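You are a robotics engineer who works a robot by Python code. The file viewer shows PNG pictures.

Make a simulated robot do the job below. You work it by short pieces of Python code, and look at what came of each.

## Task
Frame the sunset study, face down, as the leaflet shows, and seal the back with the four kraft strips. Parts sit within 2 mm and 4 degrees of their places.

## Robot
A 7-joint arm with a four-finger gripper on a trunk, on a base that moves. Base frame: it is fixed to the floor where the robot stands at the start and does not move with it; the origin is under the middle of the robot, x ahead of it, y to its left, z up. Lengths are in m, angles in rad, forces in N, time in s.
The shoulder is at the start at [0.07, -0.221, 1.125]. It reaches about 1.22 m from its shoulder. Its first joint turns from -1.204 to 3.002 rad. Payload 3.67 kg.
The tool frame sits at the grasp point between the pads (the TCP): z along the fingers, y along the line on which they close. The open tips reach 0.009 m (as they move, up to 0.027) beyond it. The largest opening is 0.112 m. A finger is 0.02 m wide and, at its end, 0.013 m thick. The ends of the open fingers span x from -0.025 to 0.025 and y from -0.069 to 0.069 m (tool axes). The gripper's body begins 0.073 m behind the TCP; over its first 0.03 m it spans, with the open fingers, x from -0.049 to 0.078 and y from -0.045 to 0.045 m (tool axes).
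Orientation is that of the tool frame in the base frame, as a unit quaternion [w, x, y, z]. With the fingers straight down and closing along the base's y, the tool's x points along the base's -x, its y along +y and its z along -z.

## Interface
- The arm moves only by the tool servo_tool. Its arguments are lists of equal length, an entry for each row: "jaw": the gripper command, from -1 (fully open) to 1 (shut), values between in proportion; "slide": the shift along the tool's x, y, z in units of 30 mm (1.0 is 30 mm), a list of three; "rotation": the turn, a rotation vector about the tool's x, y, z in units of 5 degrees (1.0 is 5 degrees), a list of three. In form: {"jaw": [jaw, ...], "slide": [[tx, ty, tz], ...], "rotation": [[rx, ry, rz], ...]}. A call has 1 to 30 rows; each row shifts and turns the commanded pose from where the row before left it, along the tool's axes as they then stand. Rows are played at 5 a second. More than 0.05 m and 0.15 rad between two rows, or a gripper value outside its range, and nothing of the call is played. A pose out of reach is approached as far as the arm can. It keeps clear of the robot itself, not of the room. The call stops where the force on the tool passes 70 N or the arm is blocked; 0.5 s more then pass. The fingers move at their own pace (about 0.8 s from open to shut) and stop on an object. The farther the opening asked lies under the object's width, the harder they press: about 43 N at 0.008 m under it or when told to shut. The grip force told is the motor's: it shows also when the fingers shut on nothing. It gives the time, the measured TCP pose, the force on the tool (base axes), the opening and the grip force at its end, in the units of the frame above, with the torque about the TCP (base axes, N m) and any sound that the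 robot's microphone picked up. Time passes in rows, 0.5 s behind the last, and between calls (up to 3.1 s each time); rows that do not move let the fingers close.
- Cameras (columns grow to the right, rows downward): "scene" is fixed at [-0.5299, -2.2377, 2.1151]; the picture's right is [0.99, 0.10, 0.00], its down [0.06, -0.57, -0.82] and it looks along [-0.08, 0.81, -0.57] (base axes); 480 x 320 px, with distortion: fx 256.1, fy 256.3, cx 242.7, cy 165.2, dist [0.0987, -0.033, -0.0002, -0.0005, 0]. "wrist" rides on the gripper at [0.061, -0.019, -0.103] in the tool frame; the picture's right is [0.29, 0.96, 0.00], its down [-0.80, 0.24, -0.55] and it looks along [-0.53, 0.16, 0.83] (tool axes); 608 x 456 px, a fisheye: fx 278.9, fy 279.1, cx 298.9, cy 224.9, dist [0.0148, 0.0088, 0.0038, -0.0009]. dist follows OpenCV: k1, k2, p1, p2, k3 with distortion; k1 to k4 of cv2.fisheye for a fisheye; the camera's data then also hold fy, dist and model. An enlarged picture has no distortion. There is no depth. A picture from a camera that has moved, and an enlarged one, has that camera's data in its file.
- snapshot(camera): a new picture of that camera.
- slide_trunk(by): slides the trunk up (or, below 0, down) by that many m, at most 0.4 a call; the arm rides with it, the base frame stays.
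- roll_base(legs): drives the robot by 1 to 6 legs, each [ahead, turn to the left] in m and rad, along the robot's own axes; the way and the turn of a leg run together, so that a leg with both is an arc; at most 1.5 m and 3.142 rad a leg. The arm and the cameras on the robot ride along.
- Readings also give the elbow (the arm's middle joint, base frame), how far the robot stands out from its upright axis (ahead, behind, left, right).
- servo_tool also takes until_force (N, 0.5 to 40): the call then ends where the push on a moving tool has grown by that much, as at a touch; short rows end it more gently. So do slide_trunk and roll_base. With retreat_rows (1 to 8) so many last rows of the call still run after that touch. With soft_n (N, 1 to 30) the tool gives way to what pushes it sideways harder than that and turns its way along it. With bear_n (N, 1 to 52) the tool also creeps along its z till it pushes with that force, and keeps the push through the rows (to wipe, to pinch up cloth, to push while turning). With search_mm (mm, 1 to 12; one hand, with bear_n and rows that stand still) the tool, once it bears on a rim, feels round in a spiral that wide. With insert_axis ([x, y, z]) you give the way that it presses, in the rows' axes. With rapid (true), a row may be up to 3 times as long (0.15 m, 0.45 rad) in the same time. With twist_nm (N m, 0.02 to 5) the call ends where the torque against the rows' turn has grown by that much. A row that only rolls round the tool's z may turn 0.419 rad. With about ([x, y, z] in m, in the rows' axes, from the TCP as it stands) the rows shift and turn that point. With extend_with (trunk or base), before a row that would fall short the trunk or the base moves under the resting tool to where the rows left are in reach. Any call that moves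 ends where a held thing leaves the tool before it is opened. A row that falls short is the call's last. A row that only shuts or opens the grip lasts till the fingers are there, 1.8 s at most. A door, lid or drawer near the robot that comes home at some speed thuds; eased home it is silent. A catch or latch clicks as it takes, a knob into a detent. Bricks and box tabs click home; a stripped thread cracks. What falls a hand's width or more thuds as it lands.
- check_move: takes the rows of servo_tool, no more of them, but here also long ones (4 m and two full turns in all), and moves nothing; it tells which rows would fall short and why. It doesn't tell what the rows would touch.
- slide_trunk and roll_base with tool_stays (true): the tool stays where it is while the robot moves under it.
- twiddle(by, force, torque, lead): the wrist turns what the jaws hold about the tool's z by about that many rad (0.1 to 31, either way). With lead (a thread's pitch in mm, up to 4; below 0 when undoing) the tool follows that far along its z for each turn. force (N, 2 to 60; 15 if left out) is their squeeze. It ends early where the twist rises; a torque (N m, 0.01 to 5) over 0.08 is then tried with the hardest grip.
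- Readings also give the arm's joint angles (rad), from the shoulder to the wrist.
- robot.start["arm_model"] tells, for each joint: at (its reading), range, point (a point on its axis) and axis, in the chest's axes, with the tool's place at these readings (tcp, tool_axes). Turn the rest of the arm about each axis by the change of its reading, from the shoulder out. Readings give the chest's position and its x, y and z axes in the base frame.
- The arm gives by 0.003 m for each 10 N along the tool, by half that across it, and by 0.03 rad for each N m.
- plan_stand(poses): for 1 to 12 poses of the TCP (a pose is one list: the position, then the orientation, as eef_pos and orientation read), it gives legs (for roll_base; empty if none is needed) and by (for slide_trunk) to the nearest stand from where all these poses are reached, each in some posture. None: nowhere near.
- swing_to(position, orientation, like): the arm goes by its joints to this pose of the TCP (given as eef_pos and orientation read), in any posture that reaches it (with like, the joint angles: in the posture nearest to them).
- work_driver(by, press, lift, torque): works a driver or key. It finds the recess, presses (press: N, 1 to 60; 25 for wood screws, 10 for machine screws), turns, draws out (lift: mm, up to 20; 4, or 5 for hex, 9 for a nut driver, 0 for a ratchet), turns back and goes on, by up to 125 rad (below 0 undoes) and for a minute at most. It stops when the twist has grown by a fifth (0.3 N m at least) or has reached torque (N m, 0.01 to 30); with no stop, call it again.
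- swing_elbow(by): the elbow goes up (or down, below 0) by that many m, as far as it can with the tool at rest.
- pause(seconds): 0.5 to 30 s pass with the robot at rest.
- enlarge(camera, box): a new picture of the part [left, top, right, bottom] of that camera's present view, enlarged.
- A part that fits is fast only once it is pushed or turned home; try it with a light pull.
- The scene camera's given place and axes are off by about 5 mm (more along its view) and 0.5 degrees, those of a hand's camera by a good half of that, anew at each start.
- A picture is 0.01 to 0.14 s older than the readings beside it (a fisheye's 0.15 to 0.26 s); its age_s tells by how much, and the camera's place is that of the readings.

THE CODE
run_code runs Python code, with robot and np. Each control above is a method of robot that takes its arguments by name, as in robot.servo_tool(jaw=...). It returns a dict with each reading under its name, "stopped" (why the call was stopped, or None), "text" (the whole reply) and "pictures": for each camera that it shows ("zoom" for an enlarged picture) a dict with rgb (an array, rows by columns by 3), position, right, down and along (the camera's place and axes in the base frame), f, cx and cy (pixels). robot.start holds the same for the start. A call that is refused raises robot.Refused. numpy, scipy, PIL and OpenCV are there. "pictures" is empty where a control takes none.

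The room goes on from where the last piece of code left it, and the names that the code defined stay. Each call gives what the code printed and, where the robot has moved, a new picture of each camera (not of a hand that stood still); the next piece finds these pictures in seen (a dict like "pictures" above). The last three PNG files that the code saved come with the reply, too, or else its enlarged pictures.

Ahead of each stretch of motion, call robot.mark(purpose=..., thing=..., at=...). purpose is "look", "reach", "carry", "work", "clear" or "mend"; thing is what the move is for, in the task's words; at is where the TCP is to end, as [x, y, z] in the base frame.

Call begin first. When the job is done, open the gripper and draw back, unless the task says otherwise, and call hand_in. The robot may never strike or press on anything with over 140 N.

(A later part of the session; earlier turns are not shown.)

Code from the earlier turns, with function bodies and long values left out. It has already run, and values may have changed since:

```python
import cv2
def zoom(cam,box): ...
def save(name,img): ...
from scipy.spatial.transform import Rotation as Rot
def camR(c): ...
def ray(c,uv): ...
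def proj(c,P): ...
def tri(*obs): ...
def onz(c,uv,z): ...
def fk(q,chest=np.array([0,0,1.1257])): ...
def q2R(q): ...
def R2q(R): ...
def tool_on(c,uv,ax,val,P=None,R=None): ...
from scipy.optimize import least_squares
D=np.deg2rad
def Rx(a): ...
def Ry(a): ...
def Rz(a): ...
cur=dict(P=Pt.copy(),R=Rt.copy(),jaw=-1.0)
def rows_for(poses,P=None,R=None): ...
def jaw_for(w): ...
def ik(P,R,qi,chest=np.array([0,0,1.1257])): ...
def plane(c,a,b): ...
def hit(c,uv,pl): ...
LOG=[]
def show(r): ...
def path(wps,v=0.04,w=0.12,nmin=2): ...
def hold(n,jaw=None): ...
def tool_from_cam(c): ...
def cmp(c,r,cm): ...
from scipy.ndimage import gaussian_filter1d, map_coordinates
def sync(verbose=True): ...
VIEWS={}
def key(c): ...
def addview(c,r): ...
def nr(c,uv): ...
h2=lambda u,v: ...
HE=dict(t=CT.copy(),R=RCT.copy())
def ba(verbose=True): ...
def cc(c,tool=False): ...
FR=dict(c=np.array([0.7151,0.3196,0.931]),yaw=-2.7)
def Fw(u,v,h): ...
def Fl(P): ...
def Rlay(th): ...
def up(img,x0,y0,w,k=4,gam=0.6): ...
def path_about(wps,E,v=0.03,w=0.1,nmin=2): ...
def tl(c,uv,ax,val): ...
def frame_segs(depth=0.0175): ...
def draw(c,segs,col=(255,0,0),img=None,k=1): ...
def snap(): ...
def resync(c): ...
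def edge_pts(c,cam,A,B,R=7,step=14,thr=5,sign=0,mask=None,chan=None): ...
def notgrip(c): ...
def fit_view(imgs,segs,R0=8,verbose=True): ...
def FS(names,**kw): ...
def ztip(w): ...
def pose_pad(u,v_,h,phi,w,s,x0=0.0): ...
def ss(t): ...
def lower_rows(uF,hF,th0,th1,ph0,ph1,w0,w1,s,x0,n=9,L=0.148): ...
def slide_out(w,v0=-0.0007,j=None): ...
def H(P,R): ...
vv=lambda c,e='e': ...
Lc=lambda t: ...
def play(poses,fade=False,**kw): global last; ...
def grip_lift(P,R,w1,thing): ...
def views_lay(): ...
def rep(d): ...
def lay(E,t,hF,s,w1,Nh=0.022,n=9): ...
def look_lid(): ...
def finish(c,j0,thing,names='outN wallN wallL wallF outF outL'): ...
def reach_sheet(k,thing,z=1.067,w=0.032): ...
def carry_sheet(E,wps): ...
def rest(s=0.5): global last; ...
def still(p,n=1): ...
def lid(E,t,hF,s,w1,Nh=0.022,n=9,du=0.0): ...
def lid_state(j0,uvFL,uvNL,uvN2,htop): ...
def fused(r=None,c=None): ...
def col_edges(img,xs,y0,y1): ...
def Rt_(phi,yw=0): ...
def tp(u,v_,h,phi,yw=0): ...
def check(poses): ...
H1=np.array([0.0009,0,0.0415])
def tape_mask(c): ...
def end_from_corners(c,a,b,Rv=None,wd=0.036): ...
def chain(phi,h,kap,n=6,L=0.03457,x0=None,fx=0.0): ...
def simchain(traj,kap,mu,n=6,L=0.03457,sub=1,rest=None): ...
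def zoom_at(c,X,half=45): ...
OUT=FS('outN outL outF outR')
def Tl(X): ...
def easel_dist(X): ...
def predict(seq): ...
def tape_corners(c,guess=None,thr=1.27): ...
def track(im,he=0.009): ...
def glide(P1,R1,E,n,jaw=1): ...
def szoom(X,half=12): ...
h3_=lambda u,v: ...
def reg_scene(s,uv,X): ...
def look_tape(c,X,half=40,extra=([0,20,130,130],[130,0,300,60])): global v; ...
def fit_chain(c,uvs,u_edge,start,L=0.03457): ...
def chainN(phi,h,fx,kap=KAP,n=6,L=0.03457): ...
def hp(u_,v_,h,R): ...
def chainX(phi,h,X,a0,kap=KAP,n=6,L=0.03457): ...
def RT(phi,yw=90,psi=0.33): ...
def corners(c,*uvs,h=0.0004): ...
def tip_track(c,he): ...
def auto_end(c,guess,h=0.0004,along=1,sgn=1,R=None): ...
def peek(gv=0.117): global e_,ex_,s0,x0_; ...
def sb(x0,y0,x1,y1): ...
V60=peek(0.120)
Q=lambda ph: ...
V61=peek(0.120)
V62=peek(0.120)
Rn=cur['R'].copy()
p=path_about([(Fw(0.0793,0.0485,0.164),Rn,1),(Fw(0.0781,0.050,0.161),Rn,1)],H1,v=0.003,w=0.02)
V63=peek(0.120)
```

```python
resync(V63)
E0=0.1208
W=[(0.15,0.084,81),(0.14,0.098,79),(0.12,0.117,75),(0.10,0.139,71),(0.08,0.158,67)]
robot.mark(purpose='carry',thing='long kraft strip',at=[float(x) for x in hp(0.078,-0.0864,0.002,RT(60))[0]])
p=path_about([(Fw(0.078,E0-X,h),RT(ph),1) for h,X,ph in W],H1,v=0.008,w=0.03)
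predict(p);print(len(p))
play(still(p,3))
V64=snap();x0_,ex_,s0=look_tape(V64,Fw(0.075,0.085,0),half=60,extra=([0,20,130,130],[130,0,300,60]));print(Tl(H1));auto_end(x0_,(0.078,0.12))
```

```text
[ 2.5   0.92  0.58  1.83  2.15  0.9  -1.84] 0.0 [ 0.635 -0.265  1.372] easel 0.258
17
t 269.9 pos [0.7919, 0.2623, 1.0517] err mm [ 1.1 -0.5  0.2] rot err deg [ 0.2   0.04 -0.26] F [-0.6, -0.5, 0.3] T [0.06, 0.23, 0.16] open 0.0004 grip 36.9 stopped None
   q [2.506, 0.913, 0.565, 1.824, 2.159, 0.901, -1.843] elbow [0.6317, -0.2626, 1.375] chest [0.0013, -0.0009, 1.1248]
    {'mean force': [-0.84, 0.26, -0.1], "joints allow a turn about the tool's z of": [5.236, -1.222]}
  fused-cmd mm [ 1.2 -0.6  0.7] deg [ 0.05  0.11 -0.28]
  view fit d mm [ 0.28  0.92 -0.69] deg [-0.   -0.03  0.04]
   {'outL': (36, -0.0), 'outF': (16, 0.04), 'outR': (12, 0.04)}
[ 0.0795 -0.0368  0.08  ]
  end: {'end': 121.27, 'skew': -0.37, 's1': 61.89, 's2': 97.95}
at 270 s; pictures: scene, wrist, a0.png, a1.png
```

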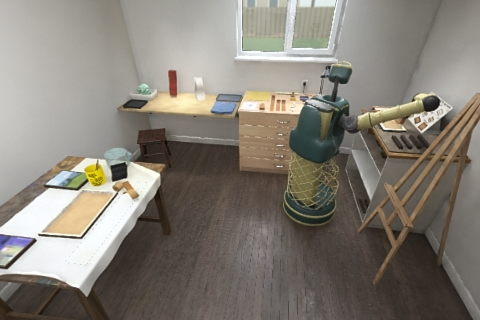

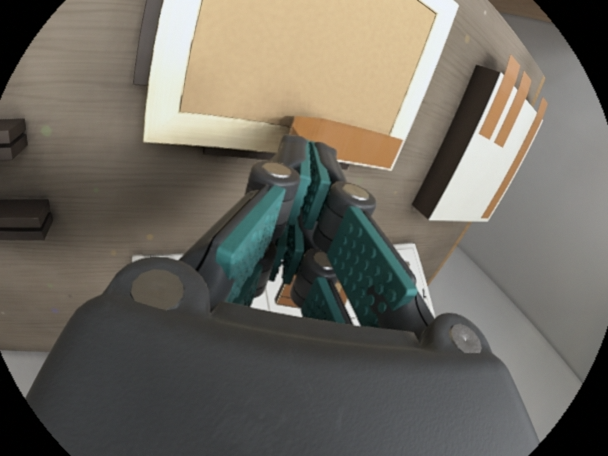

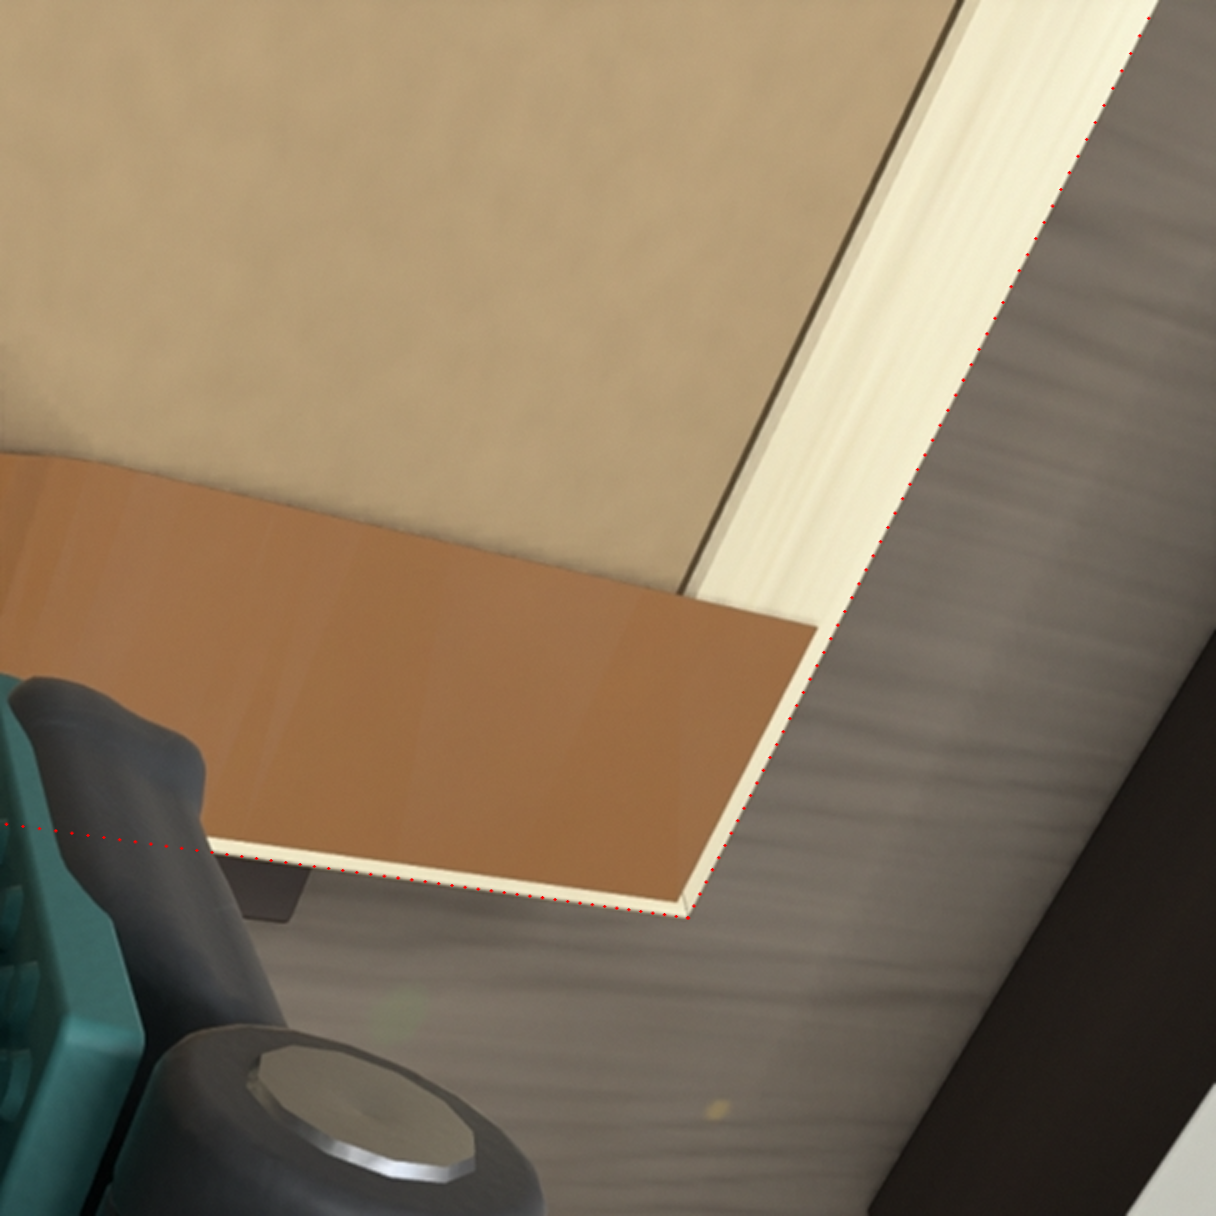

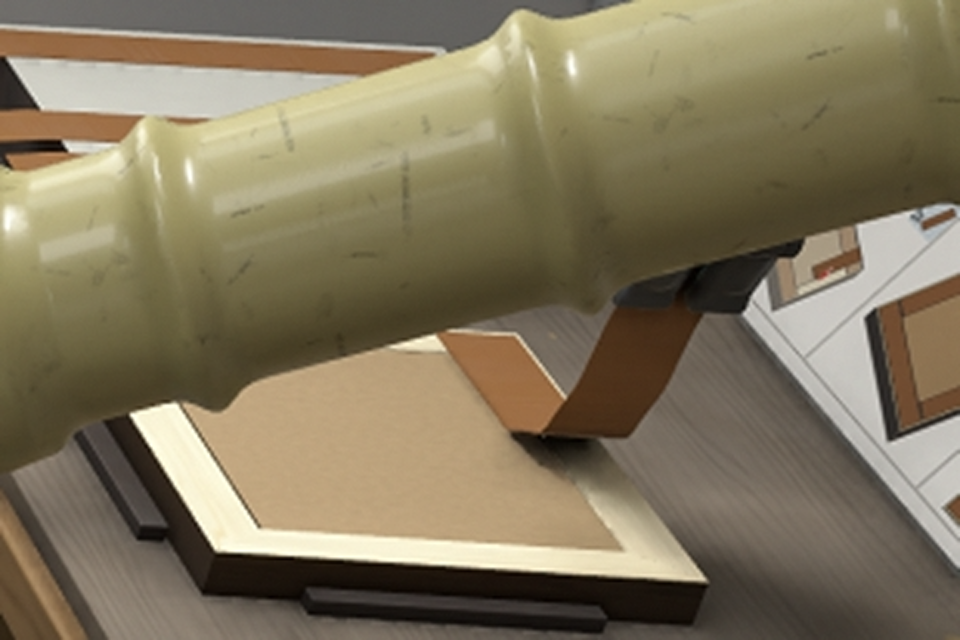

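```python
for c_,r_ in LOG[-45:]:
    print(r_['t'],r_['ft_torque'],r_.get('mean force'),Fl(c_['P']+c_['R']@H1).round(3))
def topview(c,u0,u1,v0,v1,h=0.0004,st=0.0001):
    cam=cc(c);a=np.arange(u0,u1,st);b=np.arange(v0,v1,st);U,V=np.meshgrid(a,b,indexing='ij')
    X=FR['c']+np.stack([U,V,np.full_like(U,h)],-1).reshape(-1,3)@Rz(FR['yaw']).T
    uv=proj(cam,X);im=np.stack([map_coordinates(c['rgb'][...,k].astype(float),[uv[:,1],uv[:,0]],order=1,mode='constant') for k in range(3)],-1).reshape(U.shape+(3,))
    return im,a,b
def edge1(c,axis,pos,g,sg,h=0.0005,R=0.004,wd=0.002):
    """edge across 'axis' (0: u, 1: v) near g at the other coordinate pos; sg=+1 where it gets brighter"""
    im,a,b=topview(c,g-R,g+R,pos-wd,pos+wd,h) if axis==0 else topview(c,pos-wd,pos+wd,g-R,g+R,h)
    p=im[...,1].mean(1-axis);x=a if axis==0 else b
    d=sg*gaussian_filter1d(p,1.5,order=1);i=2+np.argmax(d[2:-2]);den=d[i-1]-2*d[i]+d[i+1]
    return round(float((x[i]+(0.5*(d[i-1]-d[i+1])/den if den else 0)*1e-4)*1e3),2)
for vv in (0.115,0.105,0.09,0.075,0.06,0.045,0.03):
    print(vv,edge1(x0_,0,vv,0.061,-1),edge1(x0_,0,vv,0.096,1),edge1(x0_,0,vv,0.1,-1,h=0))
```

```text
59.4 [-0.01, 0.03, 0.0] None [-0.03   0.001  0.07 ]
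60.8 [-0.02, 0.04, -0.02] None [-0.025  0.     0.052]
61.8 [0.12, -0.13, 0.17] None [-0.025  0.     0.051]
64.6 [0.04, 0.03, -0.02] None [-0.038  0.     0.007]
66.7 [0.01, -0.01, -0.01] None [-0.06  -0.     0.007]
70.7 [0.0, 0.0, 0.03] None [ 0.175 -0.324  0.092]
72.5 [0.02, 0.04, -0.07] [0.01, 0.38, 0.47] [ 0.174 -0.325  0.092]
74.7 [0.01, -0.02, 0.05] None [ 0.174 -0.325  0.132]
78.4 [0.03, 0.06, -0.04] None [-0.03   0.001  0.069]
80.6 [-0.01, 0.07, -0.03] None [-0.024 -0.001  0.055]
83.8 [0.0, 0.01, 0.01] None [-0.038 -0.001  0.006]
86.2 [0.0, 0.02, 0.01] None [-0.059 -0.001  0.007]
88.5 [0.0, -0.01, 0.0] None [-0.061  0.138  0.085]
98.6 [0.01, 0.01, -0.01] None [-0.096  0.352  0.018]
100.0 [-0.01, 0.0, -0.01] None [-0.06   0.353  0.02 ]
101.7 [-0.01, -0.02, 0.01] [-0.02, 0.15, 0.08] [-0.06   0.354  0.021]
103.5 [-0.06, 0.02, 0.03] None [-0.042  0.353  0.06 ]
108.2 [0.07, 0.0, 0.02] None [-0.012  0.353  0.092]
113.3 [-0.04, -0.05, 0.0] None [0.078 0.349 0.255]
118.3 [0.02, -0.03, -0.01] [0.1, 0.01, -0.31] [0.078 0.119 0.216]
143.2 [0.03, 0.04, 0.0] None [0.078 0.117 0.212]
161.0 [-0.04, 0.01, -0.02] None [0.078 0.072 0.194]
162.9 [-0.02, 0.0, 0.0] None [0.078 0.06  0.188]
169.7 [-0.03, 0.0, 0.01] None [0.078 0.113 0.21 ]
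172.2 [0.0, 0.0, 0.03] None [0.078 0.122 0.21 ]
193.2 [-0.01, 0.03, -0.01] None [0.078 0.091 0.196]
195.1 [0.01, -0.03, 0.01] None [0.079 0.092 0.189]
197.4 [0.0, -0.05, -0.02] None [0.066 0.099 0.185]
203.4 [0.0, 0.0, 0.02] None [0.078 0.124 0.21 ]
220.7 [0.01, -0.03, 0.0] [-0.04, 0.25, -0.04] [0.079 0.123 0.209]
238.2 [0.0, 0.01, -0.01] None [0.079 0.093 0.196]
239.7 [0.01, 0.0, 0.0] None [0.069 0.094 0.193]
241.0 [-0.01, 0.0, -0.03] None [0.074 0.093 0.188]
243.0 [0.02, -0.02, 0.01] [-0.03, 0.13, -0.15] [0.079 0.099 0.186]
246.1 [-0.01, 0.0, 0.01] [-0.35, 0.0, 0.07] [0.071 0.086 0.204]
248.4 [-0.01, 0.02, -0.02] [0.06, -0.11, 0.03] [0.075 0.091 0.188]
250.1 [0.0, -0.02, 0.0] [-0.25, 0.08, 0.32] [0.08  0.094 0.188]
251.8 [-0.01, 0.01, 0.0] [0.07, -0.08, -0.44] [0.076 0.098 0.188]
255.1 [0.01, 0.01, 0.03] [0.08, -0.1, 0.02] [0.078 0.061 0.19 ]
258.0 [-0.01, 0.03, 0.0] [-0.29, 0.09, -0.19] [0.081 0.094 0.188]
259.3 [0.02, -0.03, 0.01] [0.36, 0.25, -0.23] [0.08  0.096 0.188]
262.2 [0.03, -0.01, -0.02] [-0.1, 0.08, -0.09] [0.078 0.056 0.173]
264.1 [0.02, -0.04, 0.0] [0.17, -0.18, -0.14] [0.078 0.045 0.168]
265.8 [-0.02, -0.03, -0.02] [0.24, -0.32, -0.34] [0.078 0.05  0.161]
269.9 [0.06, 0.23, 0.16] [-0.84, 0.26, -0.1] [ 0.078 -0.037  0.08 ]
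0.115 61.86 97.91 99.86
0.105 61.88 97.91 99.87
0.09 61.65 97.93 99.9
0.075 61.7 97.94 99.9
0.06 61.6 97.96 99.91
0.045 61.64 99.71 97.1
0.03 61.72 92.14 96.35
at 270 s; pictures: none, as the robot has not moved
```

```python
resync(V64);Rn=cur['R'].copy();h0=Fl(cur['P']+Rn@H1)
robot.mark(purpose='carry',thing='long kraft strip',at=[float(x) for x in hp(0.0777,h0[1],h0[2],Rn)[0]])
p=path_about([(Fw(0.0777,h0[1],h0[2]),Rn,1)],H1,v=0.002,w=0.02)
play(still(p,4))
def pk2(X=None,half=60):
    global x0_,ex_,s0
    c=snap();x0_,ex_,s0=look_tape(c,Fw(0.075,0.085,0) if X is None else X,half=half,extra=([110,20,240,170],[360,0,480,90]));print(Tl(H1));auto_end(x0_,(0.078,0.12))
    for vv in (0.112,0.075,0.06): print(vv,edge1(x0_,0,vv,0.061,-1,h=0),edge1(x0_,0,vv,0.096,1),edge1(x0_,0,vv,0.1,-1,h=0))
    return c
V65=pk2()
```

```text
t 271.4 pos [0.79, 0.2637, 1.0515] err mm [-0.6  0.5  0. ] rot err deg [ 0.02 -0.33 -0.32] F [1.8, 0.2, 0.5] T [-0.01, 0.0, -0.01] open 0.0004 grip 37.5 stopped None
   q [2.512, 0.909, 0.562, 1.831, 2.15, 0.894, -1.829] elbow [0.6336, -0.2644, 1.3759] chest [0.0017, -0.0009, 1.1248]
    {'mean force': [2.57, -0.13, 0.11], "joints allow a turn about the tool's z of": [5.236, -1.222]}
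  fused-cmd mm [-0.   0.4  1.5] deg [-0.05 -0.3  -0.33]
  view fit d mm [ 0.95  1.33 -0.96] deg [-0.02 -0.1   0.26]
   {'outN': (7, 0.19), 'outL': (76, -0.0), 'outF': (39, -0.02), 'outR': (11, 0.18)}
[ 0.0788 -0.0351  0.0805]
  end: {'end': 121.24, 'skew': -0.11, 's1': 62.03, 's2': 98.17}
0.112 62.1 98.12 99.82
0.075 61.77 98.08 99.86
0.06 61.84 98.07 99.92
at 271 s; pictures: scene, wrist, a0.png, a1.png
```

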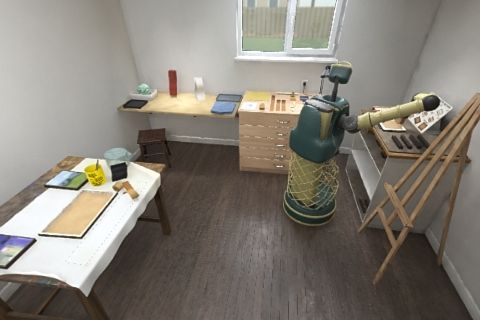

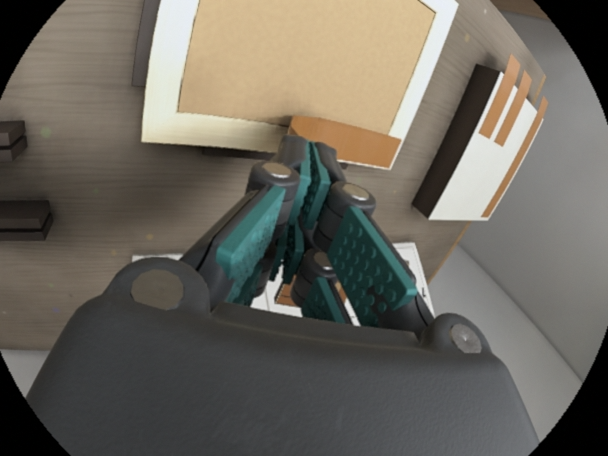

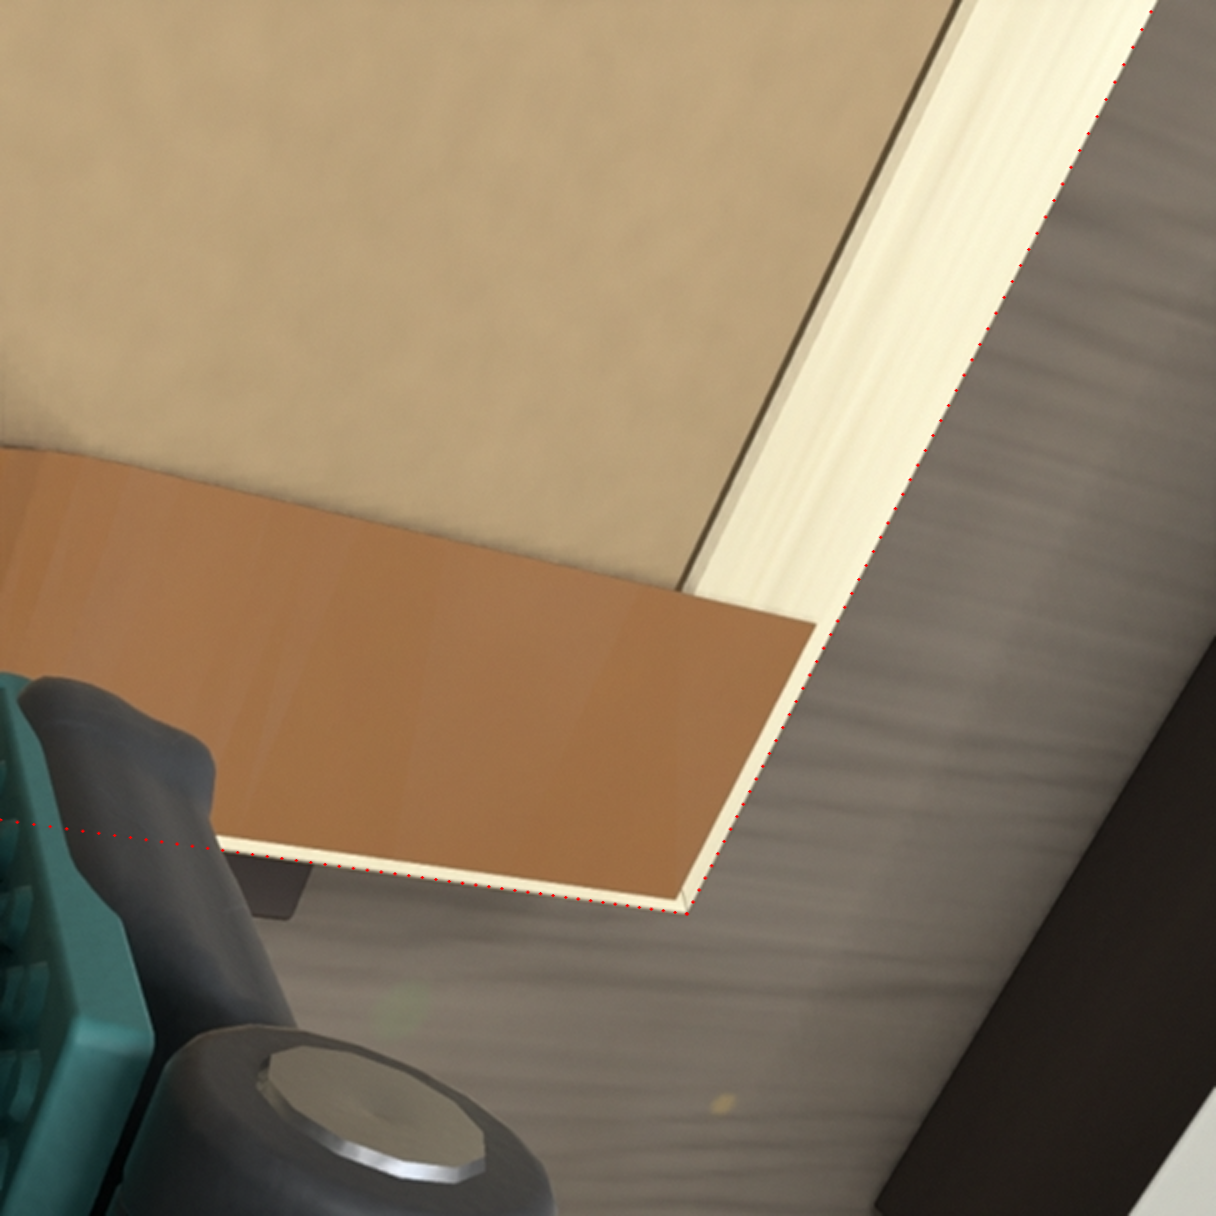

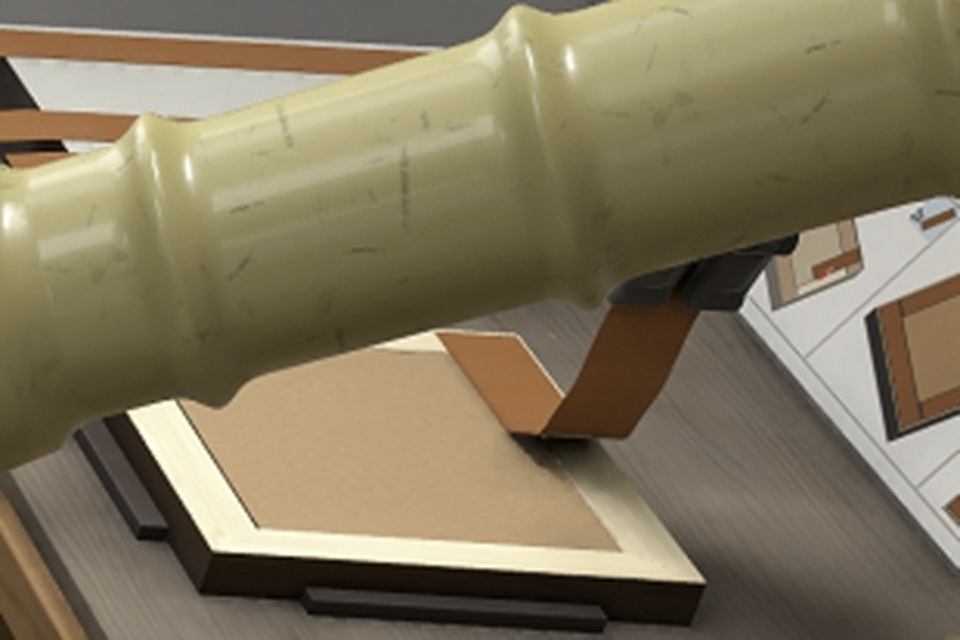

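```python
robot.mark(purpose='mend',thing='long kraft strip',at=[float(x) for x in hp(0.079,0.063,0.18,RT(83))[0]])
Qz=lambda ph: Rz(-0.1)@RT(ph)
p=path_about([(Fw(0.0790,-0.02,0.087),Qz(71),1),(Fw(0.0790,0.0,0.098),Qz(76),1),(Fw(0.0790,0.008,0.110),Qz(78),1)],H1,v=0.005,w=0.03)
play(still(p,3),until_force=5)
V66=pk2(Fw(0.075,0.07,0),60)
```

```text
t 275.1 pos [0.7923, 0.3156, 1.0854] err mm [-2.   0.1  1.5] rot err deg [ 0.04 -0.48 -0.15] F [1.1, 0.0, 1.2] T [-0.03, 0.04, -0.08] open 0.0004 grip 37.1 stopped None
   q [2.447, 0.717, 0.621, 1.667, 2.239, 1.084, -1.829] elbow [0.6283, -0.1719, 1.4157] chest [0.0013, -0.0009, 1.1248]
    {'mean force': [0.16, -0.3, 0.07], "joints allow a turn about the tool's z of": [5.236, -1.222]}
  fused-cmd mm [-2.   0.4  2.3] deg [-0.09 -0.45 -0.15]
  view fit d mm [ 1.81  1.14 -1.94] deg [ 0.01 -0.01  0.48]
   {'outN': (3, 0.28), 'outL': (65, 0.01), 'outF': (32, -0.04), 'outR': (30, 0.06)}
[0.079  0.0095 0.1103]
  end: {'end': 121.21, 'skew': 0.25, 's1': 61.41, 's2': 97.54}
0.112 61.53 97.55 99.93
0.075 61.47 98.36 101.91
0.06 61.47 96.28 101.68
at 275 s; pictures: scene, wrist, a0.png, a1.png
```

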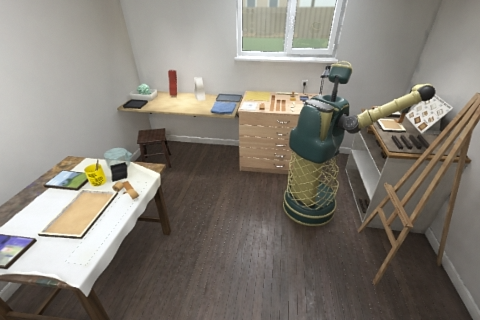

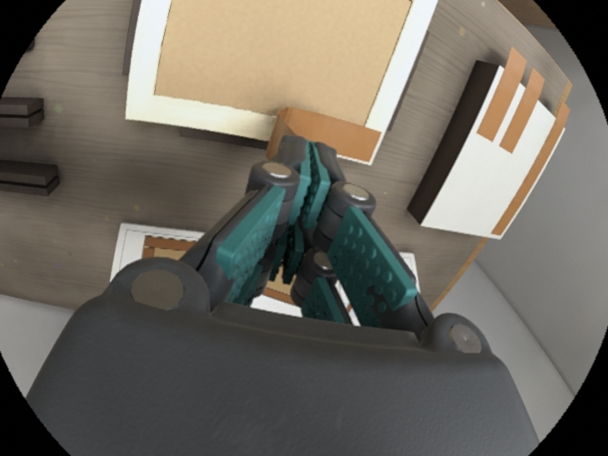

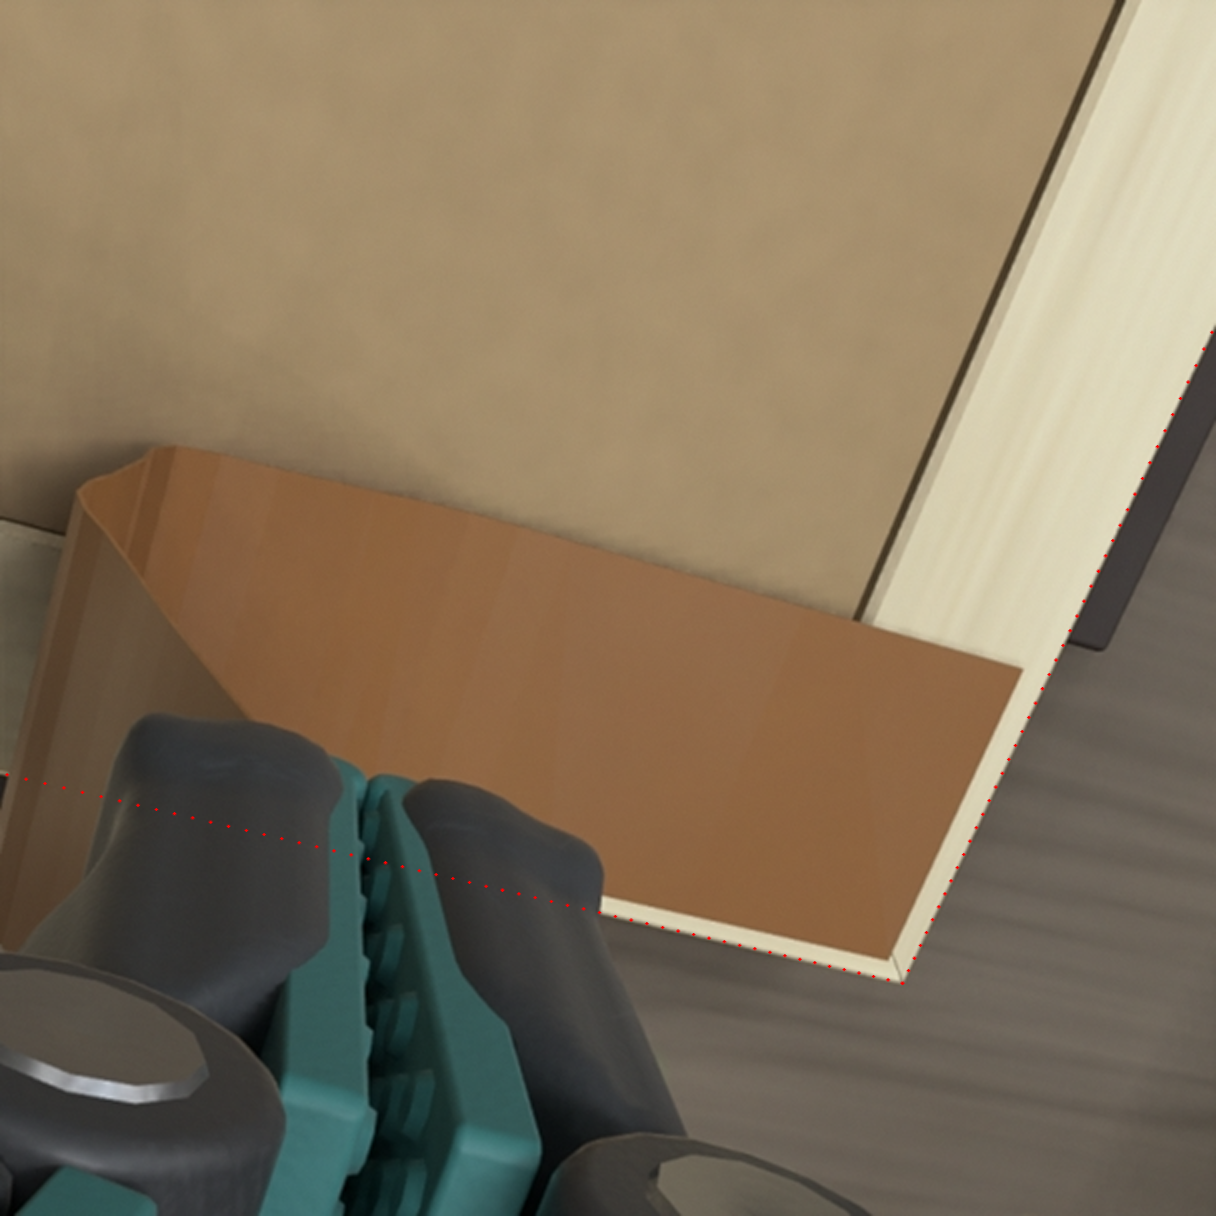

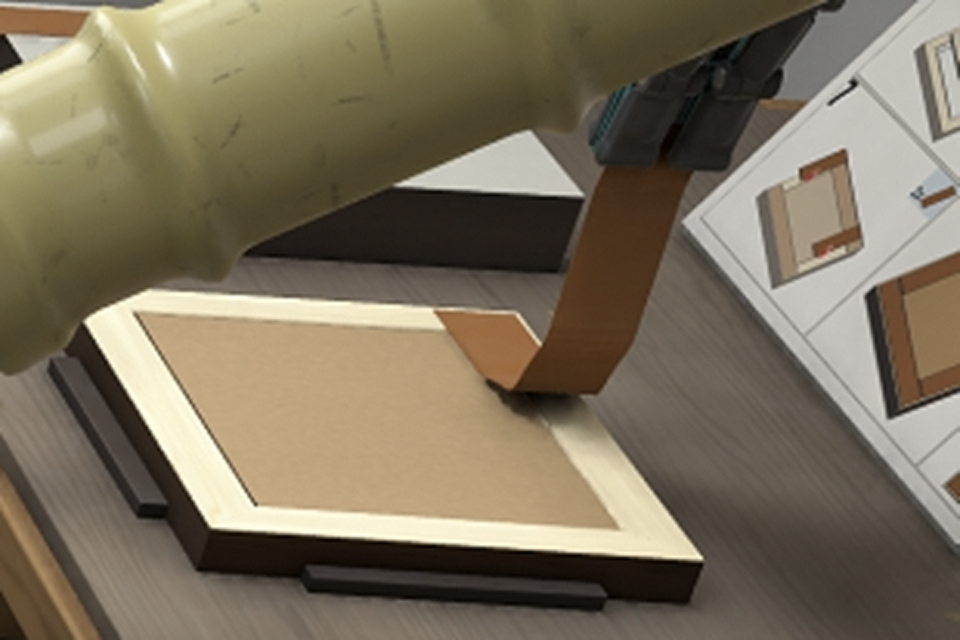

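```python
print(FR)
def frame_zooms(c,pts=None,half=45):
    out=[];cam=cc(c)
    for u_,v_ in (pts or [(0.1,-0.125),(0.1,0.125),(0.1,-0.03),(0.0,0.125),(0.0,-0.125),(-0.1,0.125),(-0.1,-0.125),(-0.1,0)]):
        X=Fw(u_,v_,0)
        if (X-cam['position'])@cam['along']<0.03: continue
        a,b=proj(cam,X)[0]
        if -10<a<618 and -10<b<250: out.append(zoom_at(c,X,half))
    return out
def refit_frame(imgs,R0=14,apply=True,b=np.array([0.0003,0.0004,0]),byaw=0.05):
    global OUT
    vw=VIEWS[key(imgs[0])]
    for R_ in (R0,3):
        ob=[]
        for c in imgs:
            cam=cc(c);mk=notgrip(c)
            for k,(A,B) in OUT.items():
                for p in edge_pts(c,cam,A,B,R_,mask=mk): ob.append((k,nr(c,p),A,B))
        d=np.array([x[1] for x in ob]);A=np.array([x[2] for x in ob]);B=np.array([x[3] for x in ob])
        def f(x):
            P=vw['P']+x[:3];R=Rot.from_rotvec(x[3:]).as_matrix()@vw['R'];o_=P+R@HE['t']
            n=np.cross(A-o_,B-o_);n/=np.linalg.norm(n,axis=1)[:,None]
            return np.r_[x[:3]/np.array([0.01,0.01,0.0008]),x[3:]/D(np.array([0.1,0.1,3])),((d@(R@HE['R']).T)*n).sum(1)/0.0015]
        s=least_squares(f,np.zeros(6),loss='cauchy',f_scale=1.0 if R_>3 else 2.0,x_scale=1e-3)
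        vw.update(Pe=vw['P']+s.x[:3],Re=Rot.from_rotvec(s.x[3:]).as_matrix()@vw['R'])
    nm=np.array([x[0] for x in ob])
    print('  d mm',(s.x[:3]*1e3).round(2),'deg',np.rad2deg(s.x[3:]).round(2),{k:(int((nm==k).sum()),round(float(np.median(s.fun[6:][nm==k]))*1.5,2)) for k in OUT if (nm==k).any()})
    if apply:
        dy=-(np.rad2deg(s.x[5])-byaw);Pn=np.r_[(vw['P']+b)[:2],vw['Pe'][2]]
        FR['c']=Pn+Rz(dy)@(FR['c']-vw['Pe']);FR['yaw']+=dy
        vw.update(Pe=Pn,Re=Rz(dy)@vw['Re']);OUT=FS('outN outL outF outR');print('  frame',FR)
    return vw
FR0=dict(c=FR['c'].copy(),yaw=FR['yaw'])
def Fw0(u,v,h): return FR0['c']+Rz(FR0['yaw'])@np.array([u,v,h])
print([np.abs(np.array(OUT[k])-np.array(FS('outN outL outF outR')[k])).max() for k in OUT])
zs=frame_zooms(V66);print(len(zs))
v=refit_frame(zs);print(Tl(H1),np.rad2deg(Rot.from_matrix(v['Re']@RT(78).T).as_rotvec()))
save('a0.png',np.hstack([draw(z,OUT.values()) for z in zs[:3]]))
```

```text
{'c': array([0.7143, 0.3199, 0.9333]), 'yaw': -2.72}
[np.float64(0.0), np.float64(0.0), np.float64(0.0), np.float64(0.0)]
6
  d mm [ 1.9   1.3  -1.99] deg [-0.02  0.03  0.5 ] {'outN': (3, 0.13), 'outL': (115, 0.01), 'outF': (49, -0.07), 'outR': (66, 0.01)}
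  frame {'c': array([0.7128, 0.3197, 0.9333]), 'yaw': np.float64(-3.1659695453924233)}
[0.079  0.0096 0.1103] [-0.1088 -0.4194  0.2462]
at 275 s; pictures: a0.png
```

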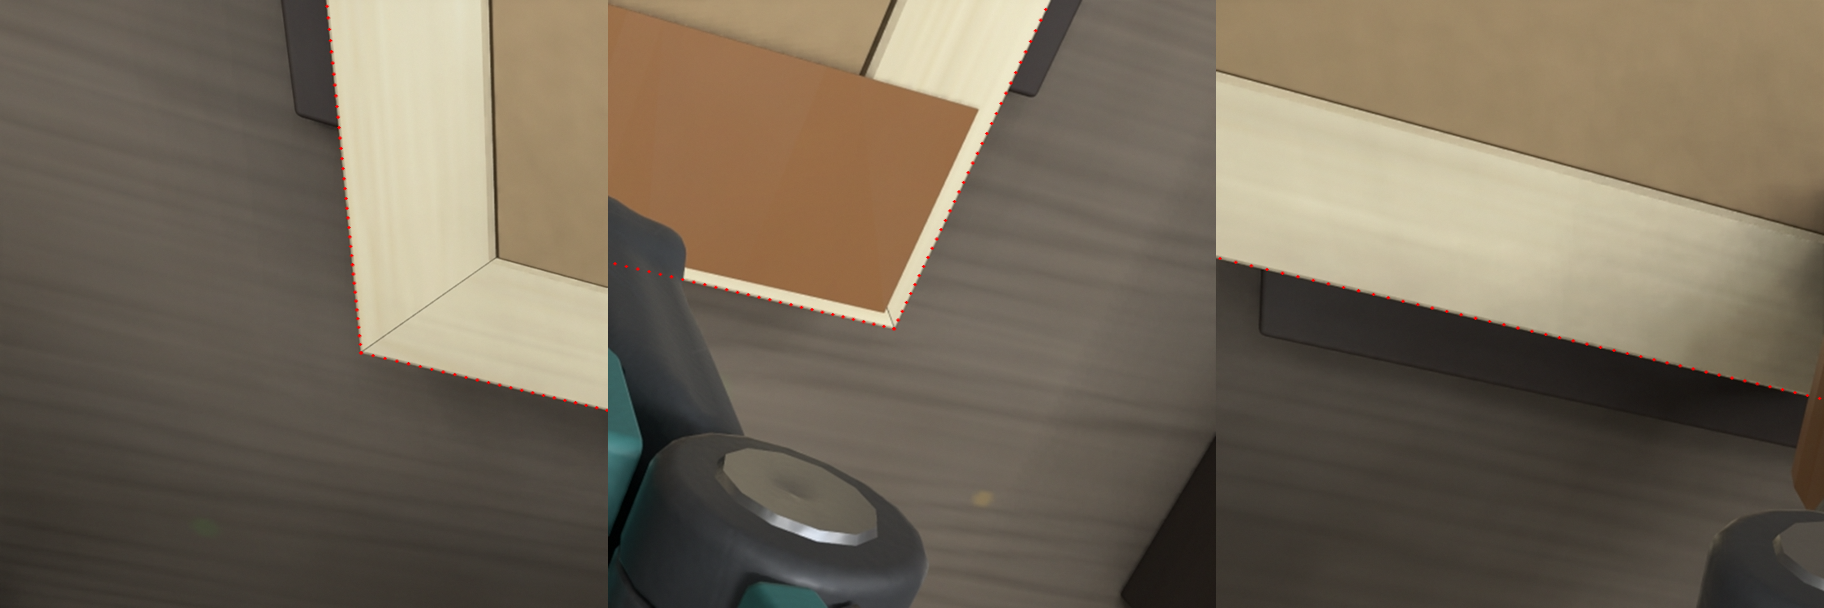

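```python
s1=szoom(Fw0(0.075,0.12,0),14);save('a1.png',cv2.resize(s1['rgb'],None,fx=2,fy=2,interpolation=cv2.INTER_CUBIC))
for F_ in (Fw0,Fw):
    print([(proj(s1,F_(a,b,0))[0]*2+0.5).round(1).tolist() for a,b in ((0.1,-0.125),(-0.1,-0.125),(-0.1,0.125))])
```

```text
[[734.9, 578.1], [242.6, 546.3], [89.1, 302.4]]
[[729.5, 578.9], [236.1, 545.5], [87.6, 302.0]]
at 275 s; pictures: a1.png
```

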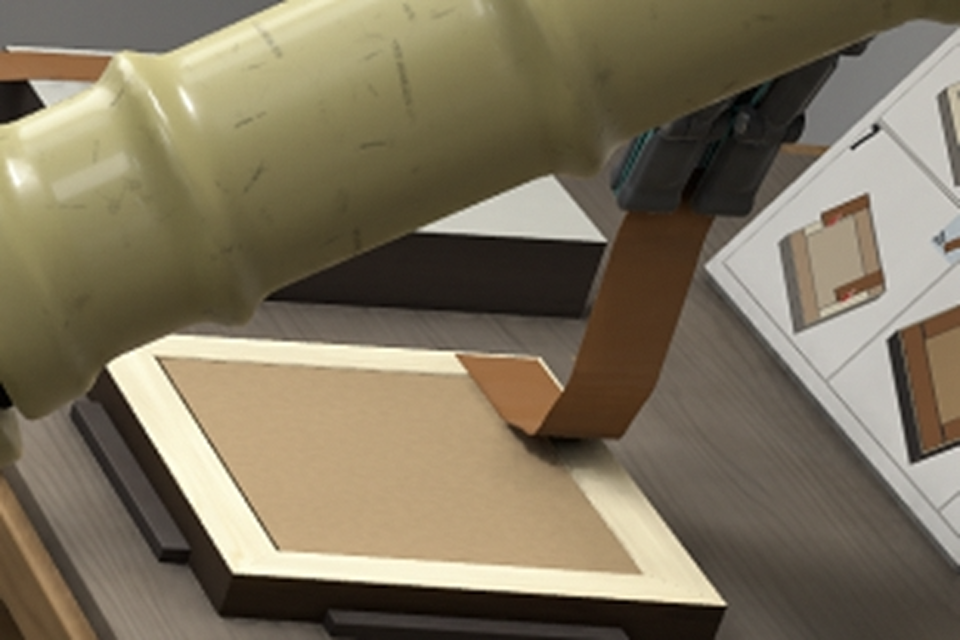

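```python
resync(V66);dR_=cur['R']@RT(78).T
p=path_about([(Fw(0.0790,0.026,0.132),dR_@RT(80),1),(Fw(0.0779,0.036,0.146),Ry(-0.3)@Rz(0.1)@RT(81),1)],H1,v=0.005,w=0.03)
play(still(p,3),until_force=5)
def pk3(ph,X=None,half=45,uc=0.078,vs=(0.112,0.09)):
    global x0_,zs,v,s0
    c=snap();X=Fw(uc,0.10,0) if X is None else X
    x0_=zoom_at(c,X,half);zs=frame_zooms(c);v=refit_frame([x0_]+zs,apply=False)
    print('  hinge',Tl(H1),'rot',np.rad2deg(Rot.from_matrix(v['Re']@RT(ph).T).as_rotvec()).round(2));auto_end(x0_,(uc,0.12))
    for vv in vs: print('  ',vv,edge1(x0_,0,vv,uc-0.018,-1,h=0),edge1(x0_,0,vv,uc+0.018,1))
    s0=szoom(X,14);save('a0.png',draw(x0_,OUT.values(),k=2));save('a1.png',cv2.resize(s0['rgb'],None,fx=2,fy=2,interpolation=cv2.INTER_CUBIC))
    return c
V67=pk3(81)
```

```text
t 278.1 pos [0.7939, 0.3434, 1.121] err mm [ 0.8 -1.4  0.7] rot err deg [ 0.28 -0.03  0.02] F [2.4, 0.0, 0.2] T [0.0, -0.31, -0.09] open 0.0004 grip 37.1 stopped None
   q [2.436, 0.642, 0.651, 1.573, 2.293, 1.171, -1.845] elbow [0.6209, -0.1308, 1.4335] chest [-0.0002, -0.0005, 1.1246]
    {'mean force': [1.98, -0.23, -0.18], "joints allow a turn about the tool's z of": [5.236, -1.222]}
  fused-cmd mm [ 0.8 -1.4  0.7] deg [ 0.22 -0.04  0.08]
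  d mm [ 0.19 -0.28 -0.53] deg [ 0.01 -0.08 -0.07] {'outL': (80, -0.01), 'outF': (47, 0.04), 'outR': (67, 0.02)}
  hinge [0.079  0.0345 0.1462] rot [ 0.23 -0.42  0.11]
  end: {'end': 121.07, 'skew': 0.07, 's1': 61.45, 's2': 97.53}
   0.112 61.54 97.52
   0.09 61.31 97.56
at 278 s; pictures: scene, wrist, a0.png, a1.png
```

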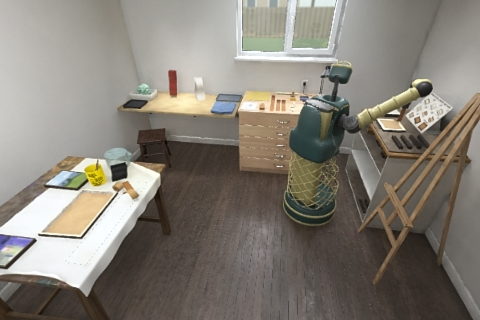

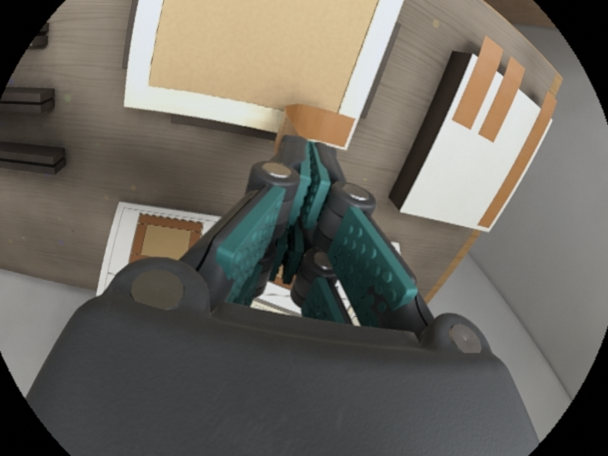

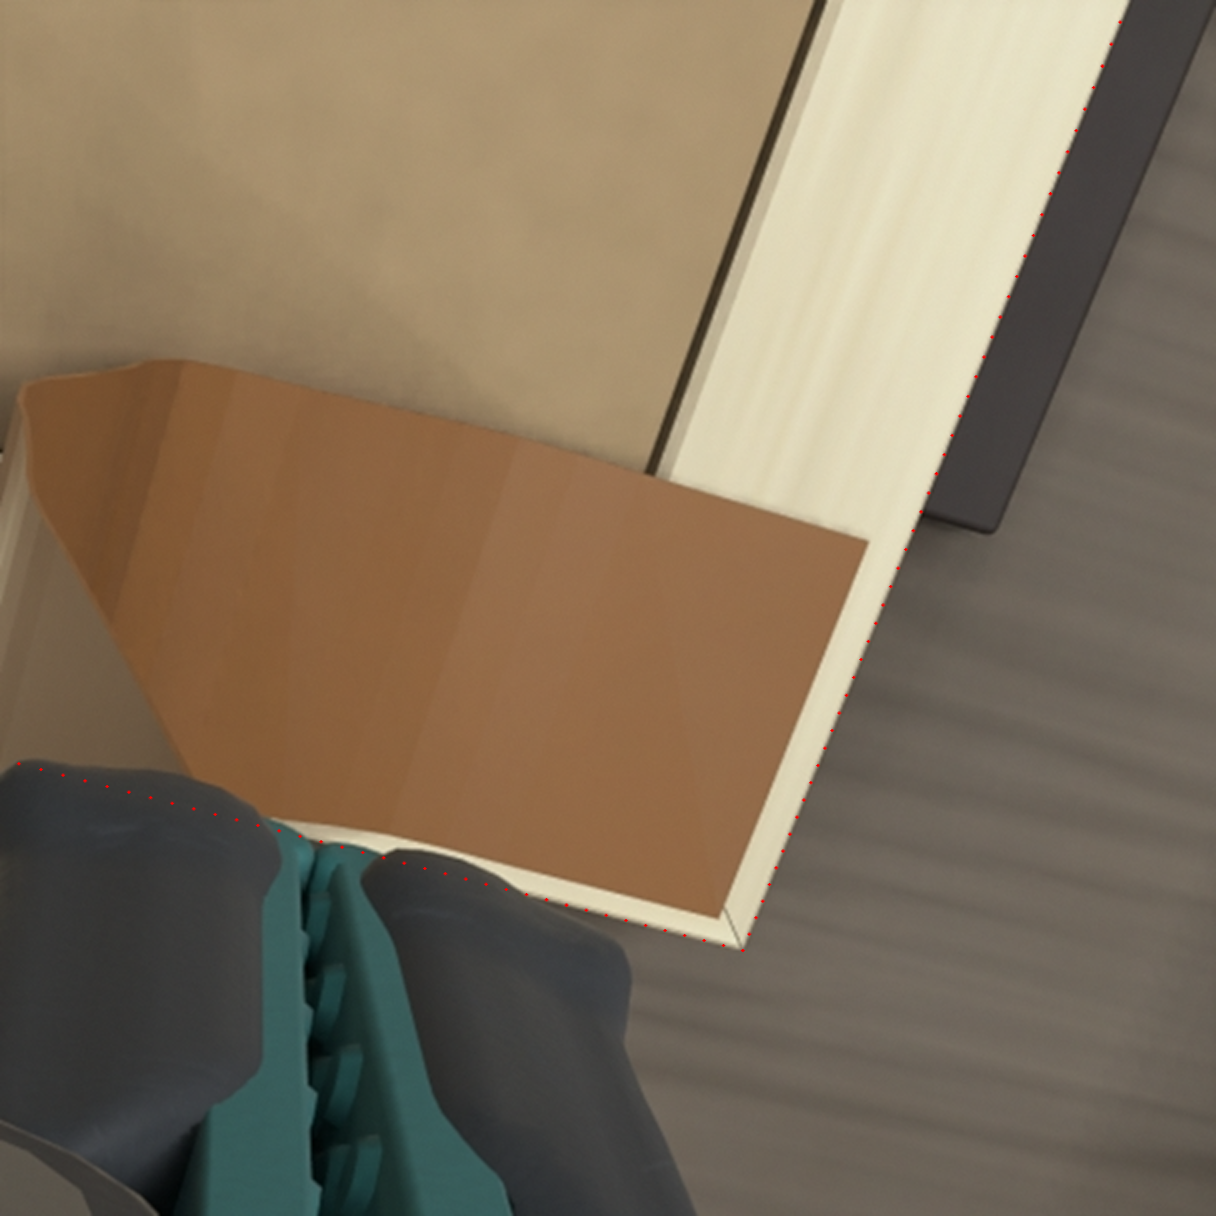

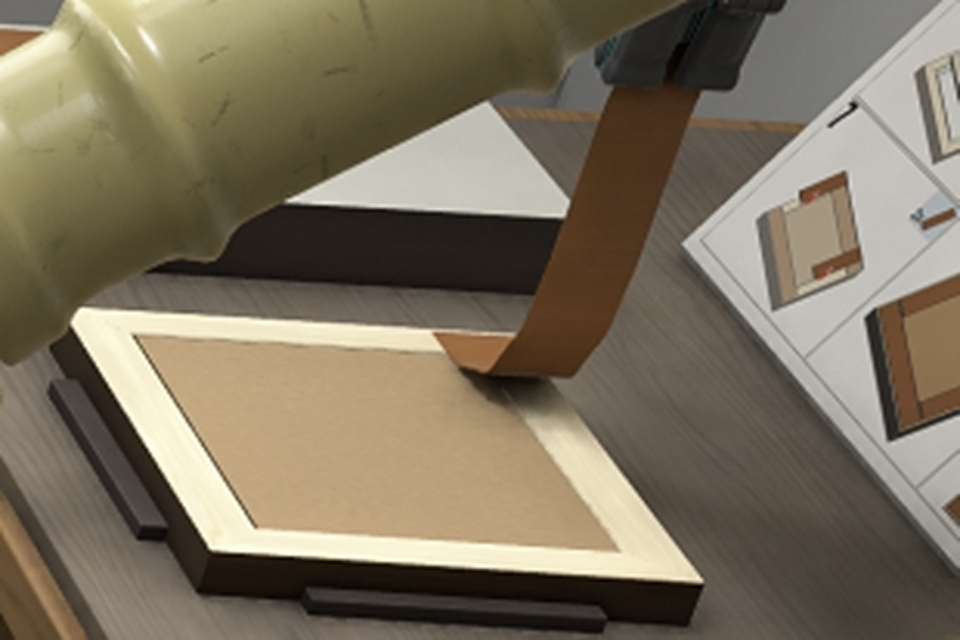

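```python
Rq=cur['R'].copy()
p=path_about([(Fw(0.0786,0.053,0.165),Rq,1),(Fw(0.0786,0.060,0.1755),Rq,1)],H1,v=0.004,w=0.03)
play(still(p,3),until_force=5)
V68=pk3(81)
```

```text
t 281.3 pos [0.7961, 0.3664, 1.149] err mm [ 1.  -2.3 -0.8] rot err deg [0.3  0.53 0.3 ] F [0.1, -0.2, -0.2] T [-0.03, -0.01, -0.01] open 0.0004 grip 37.1 stopped None
   q [2.419, 0.602, 0.691, 1.496, 2.328, 1.225, -1.861] elbow [0.6159, -0.1101, 1.4365] chest [-0.0004, -0.0005, 1.1246]
    {'mean force': [-0.26, -0.08, 0.12], "joints allow a turn about the tool's z of": [5.061, -1.222]}
  fused-cmd mm [-0.1 -1.5 -0.1] deg [0.24 0.48 0.3 ]
  d mm [ 0.87 -0.31 -0.43] deg [ 0.   -0.04 -0.19] {'outL': (36, -0.01), 'outF': (75, 0.01), 'outR': (68, -0.02)}
  hinge [0.0791 0.0584 0.175 ] rot [0.25 0.14 0.21]
  end: {'end': 122.17, 'skew': -1.15, 's1': 63.36, 's2': 96.84}
   0.112 58.21 98.58
   0.09 59.99 96.05
at 281 s; pictures: scene, wrist, a0.png, a1.png
```

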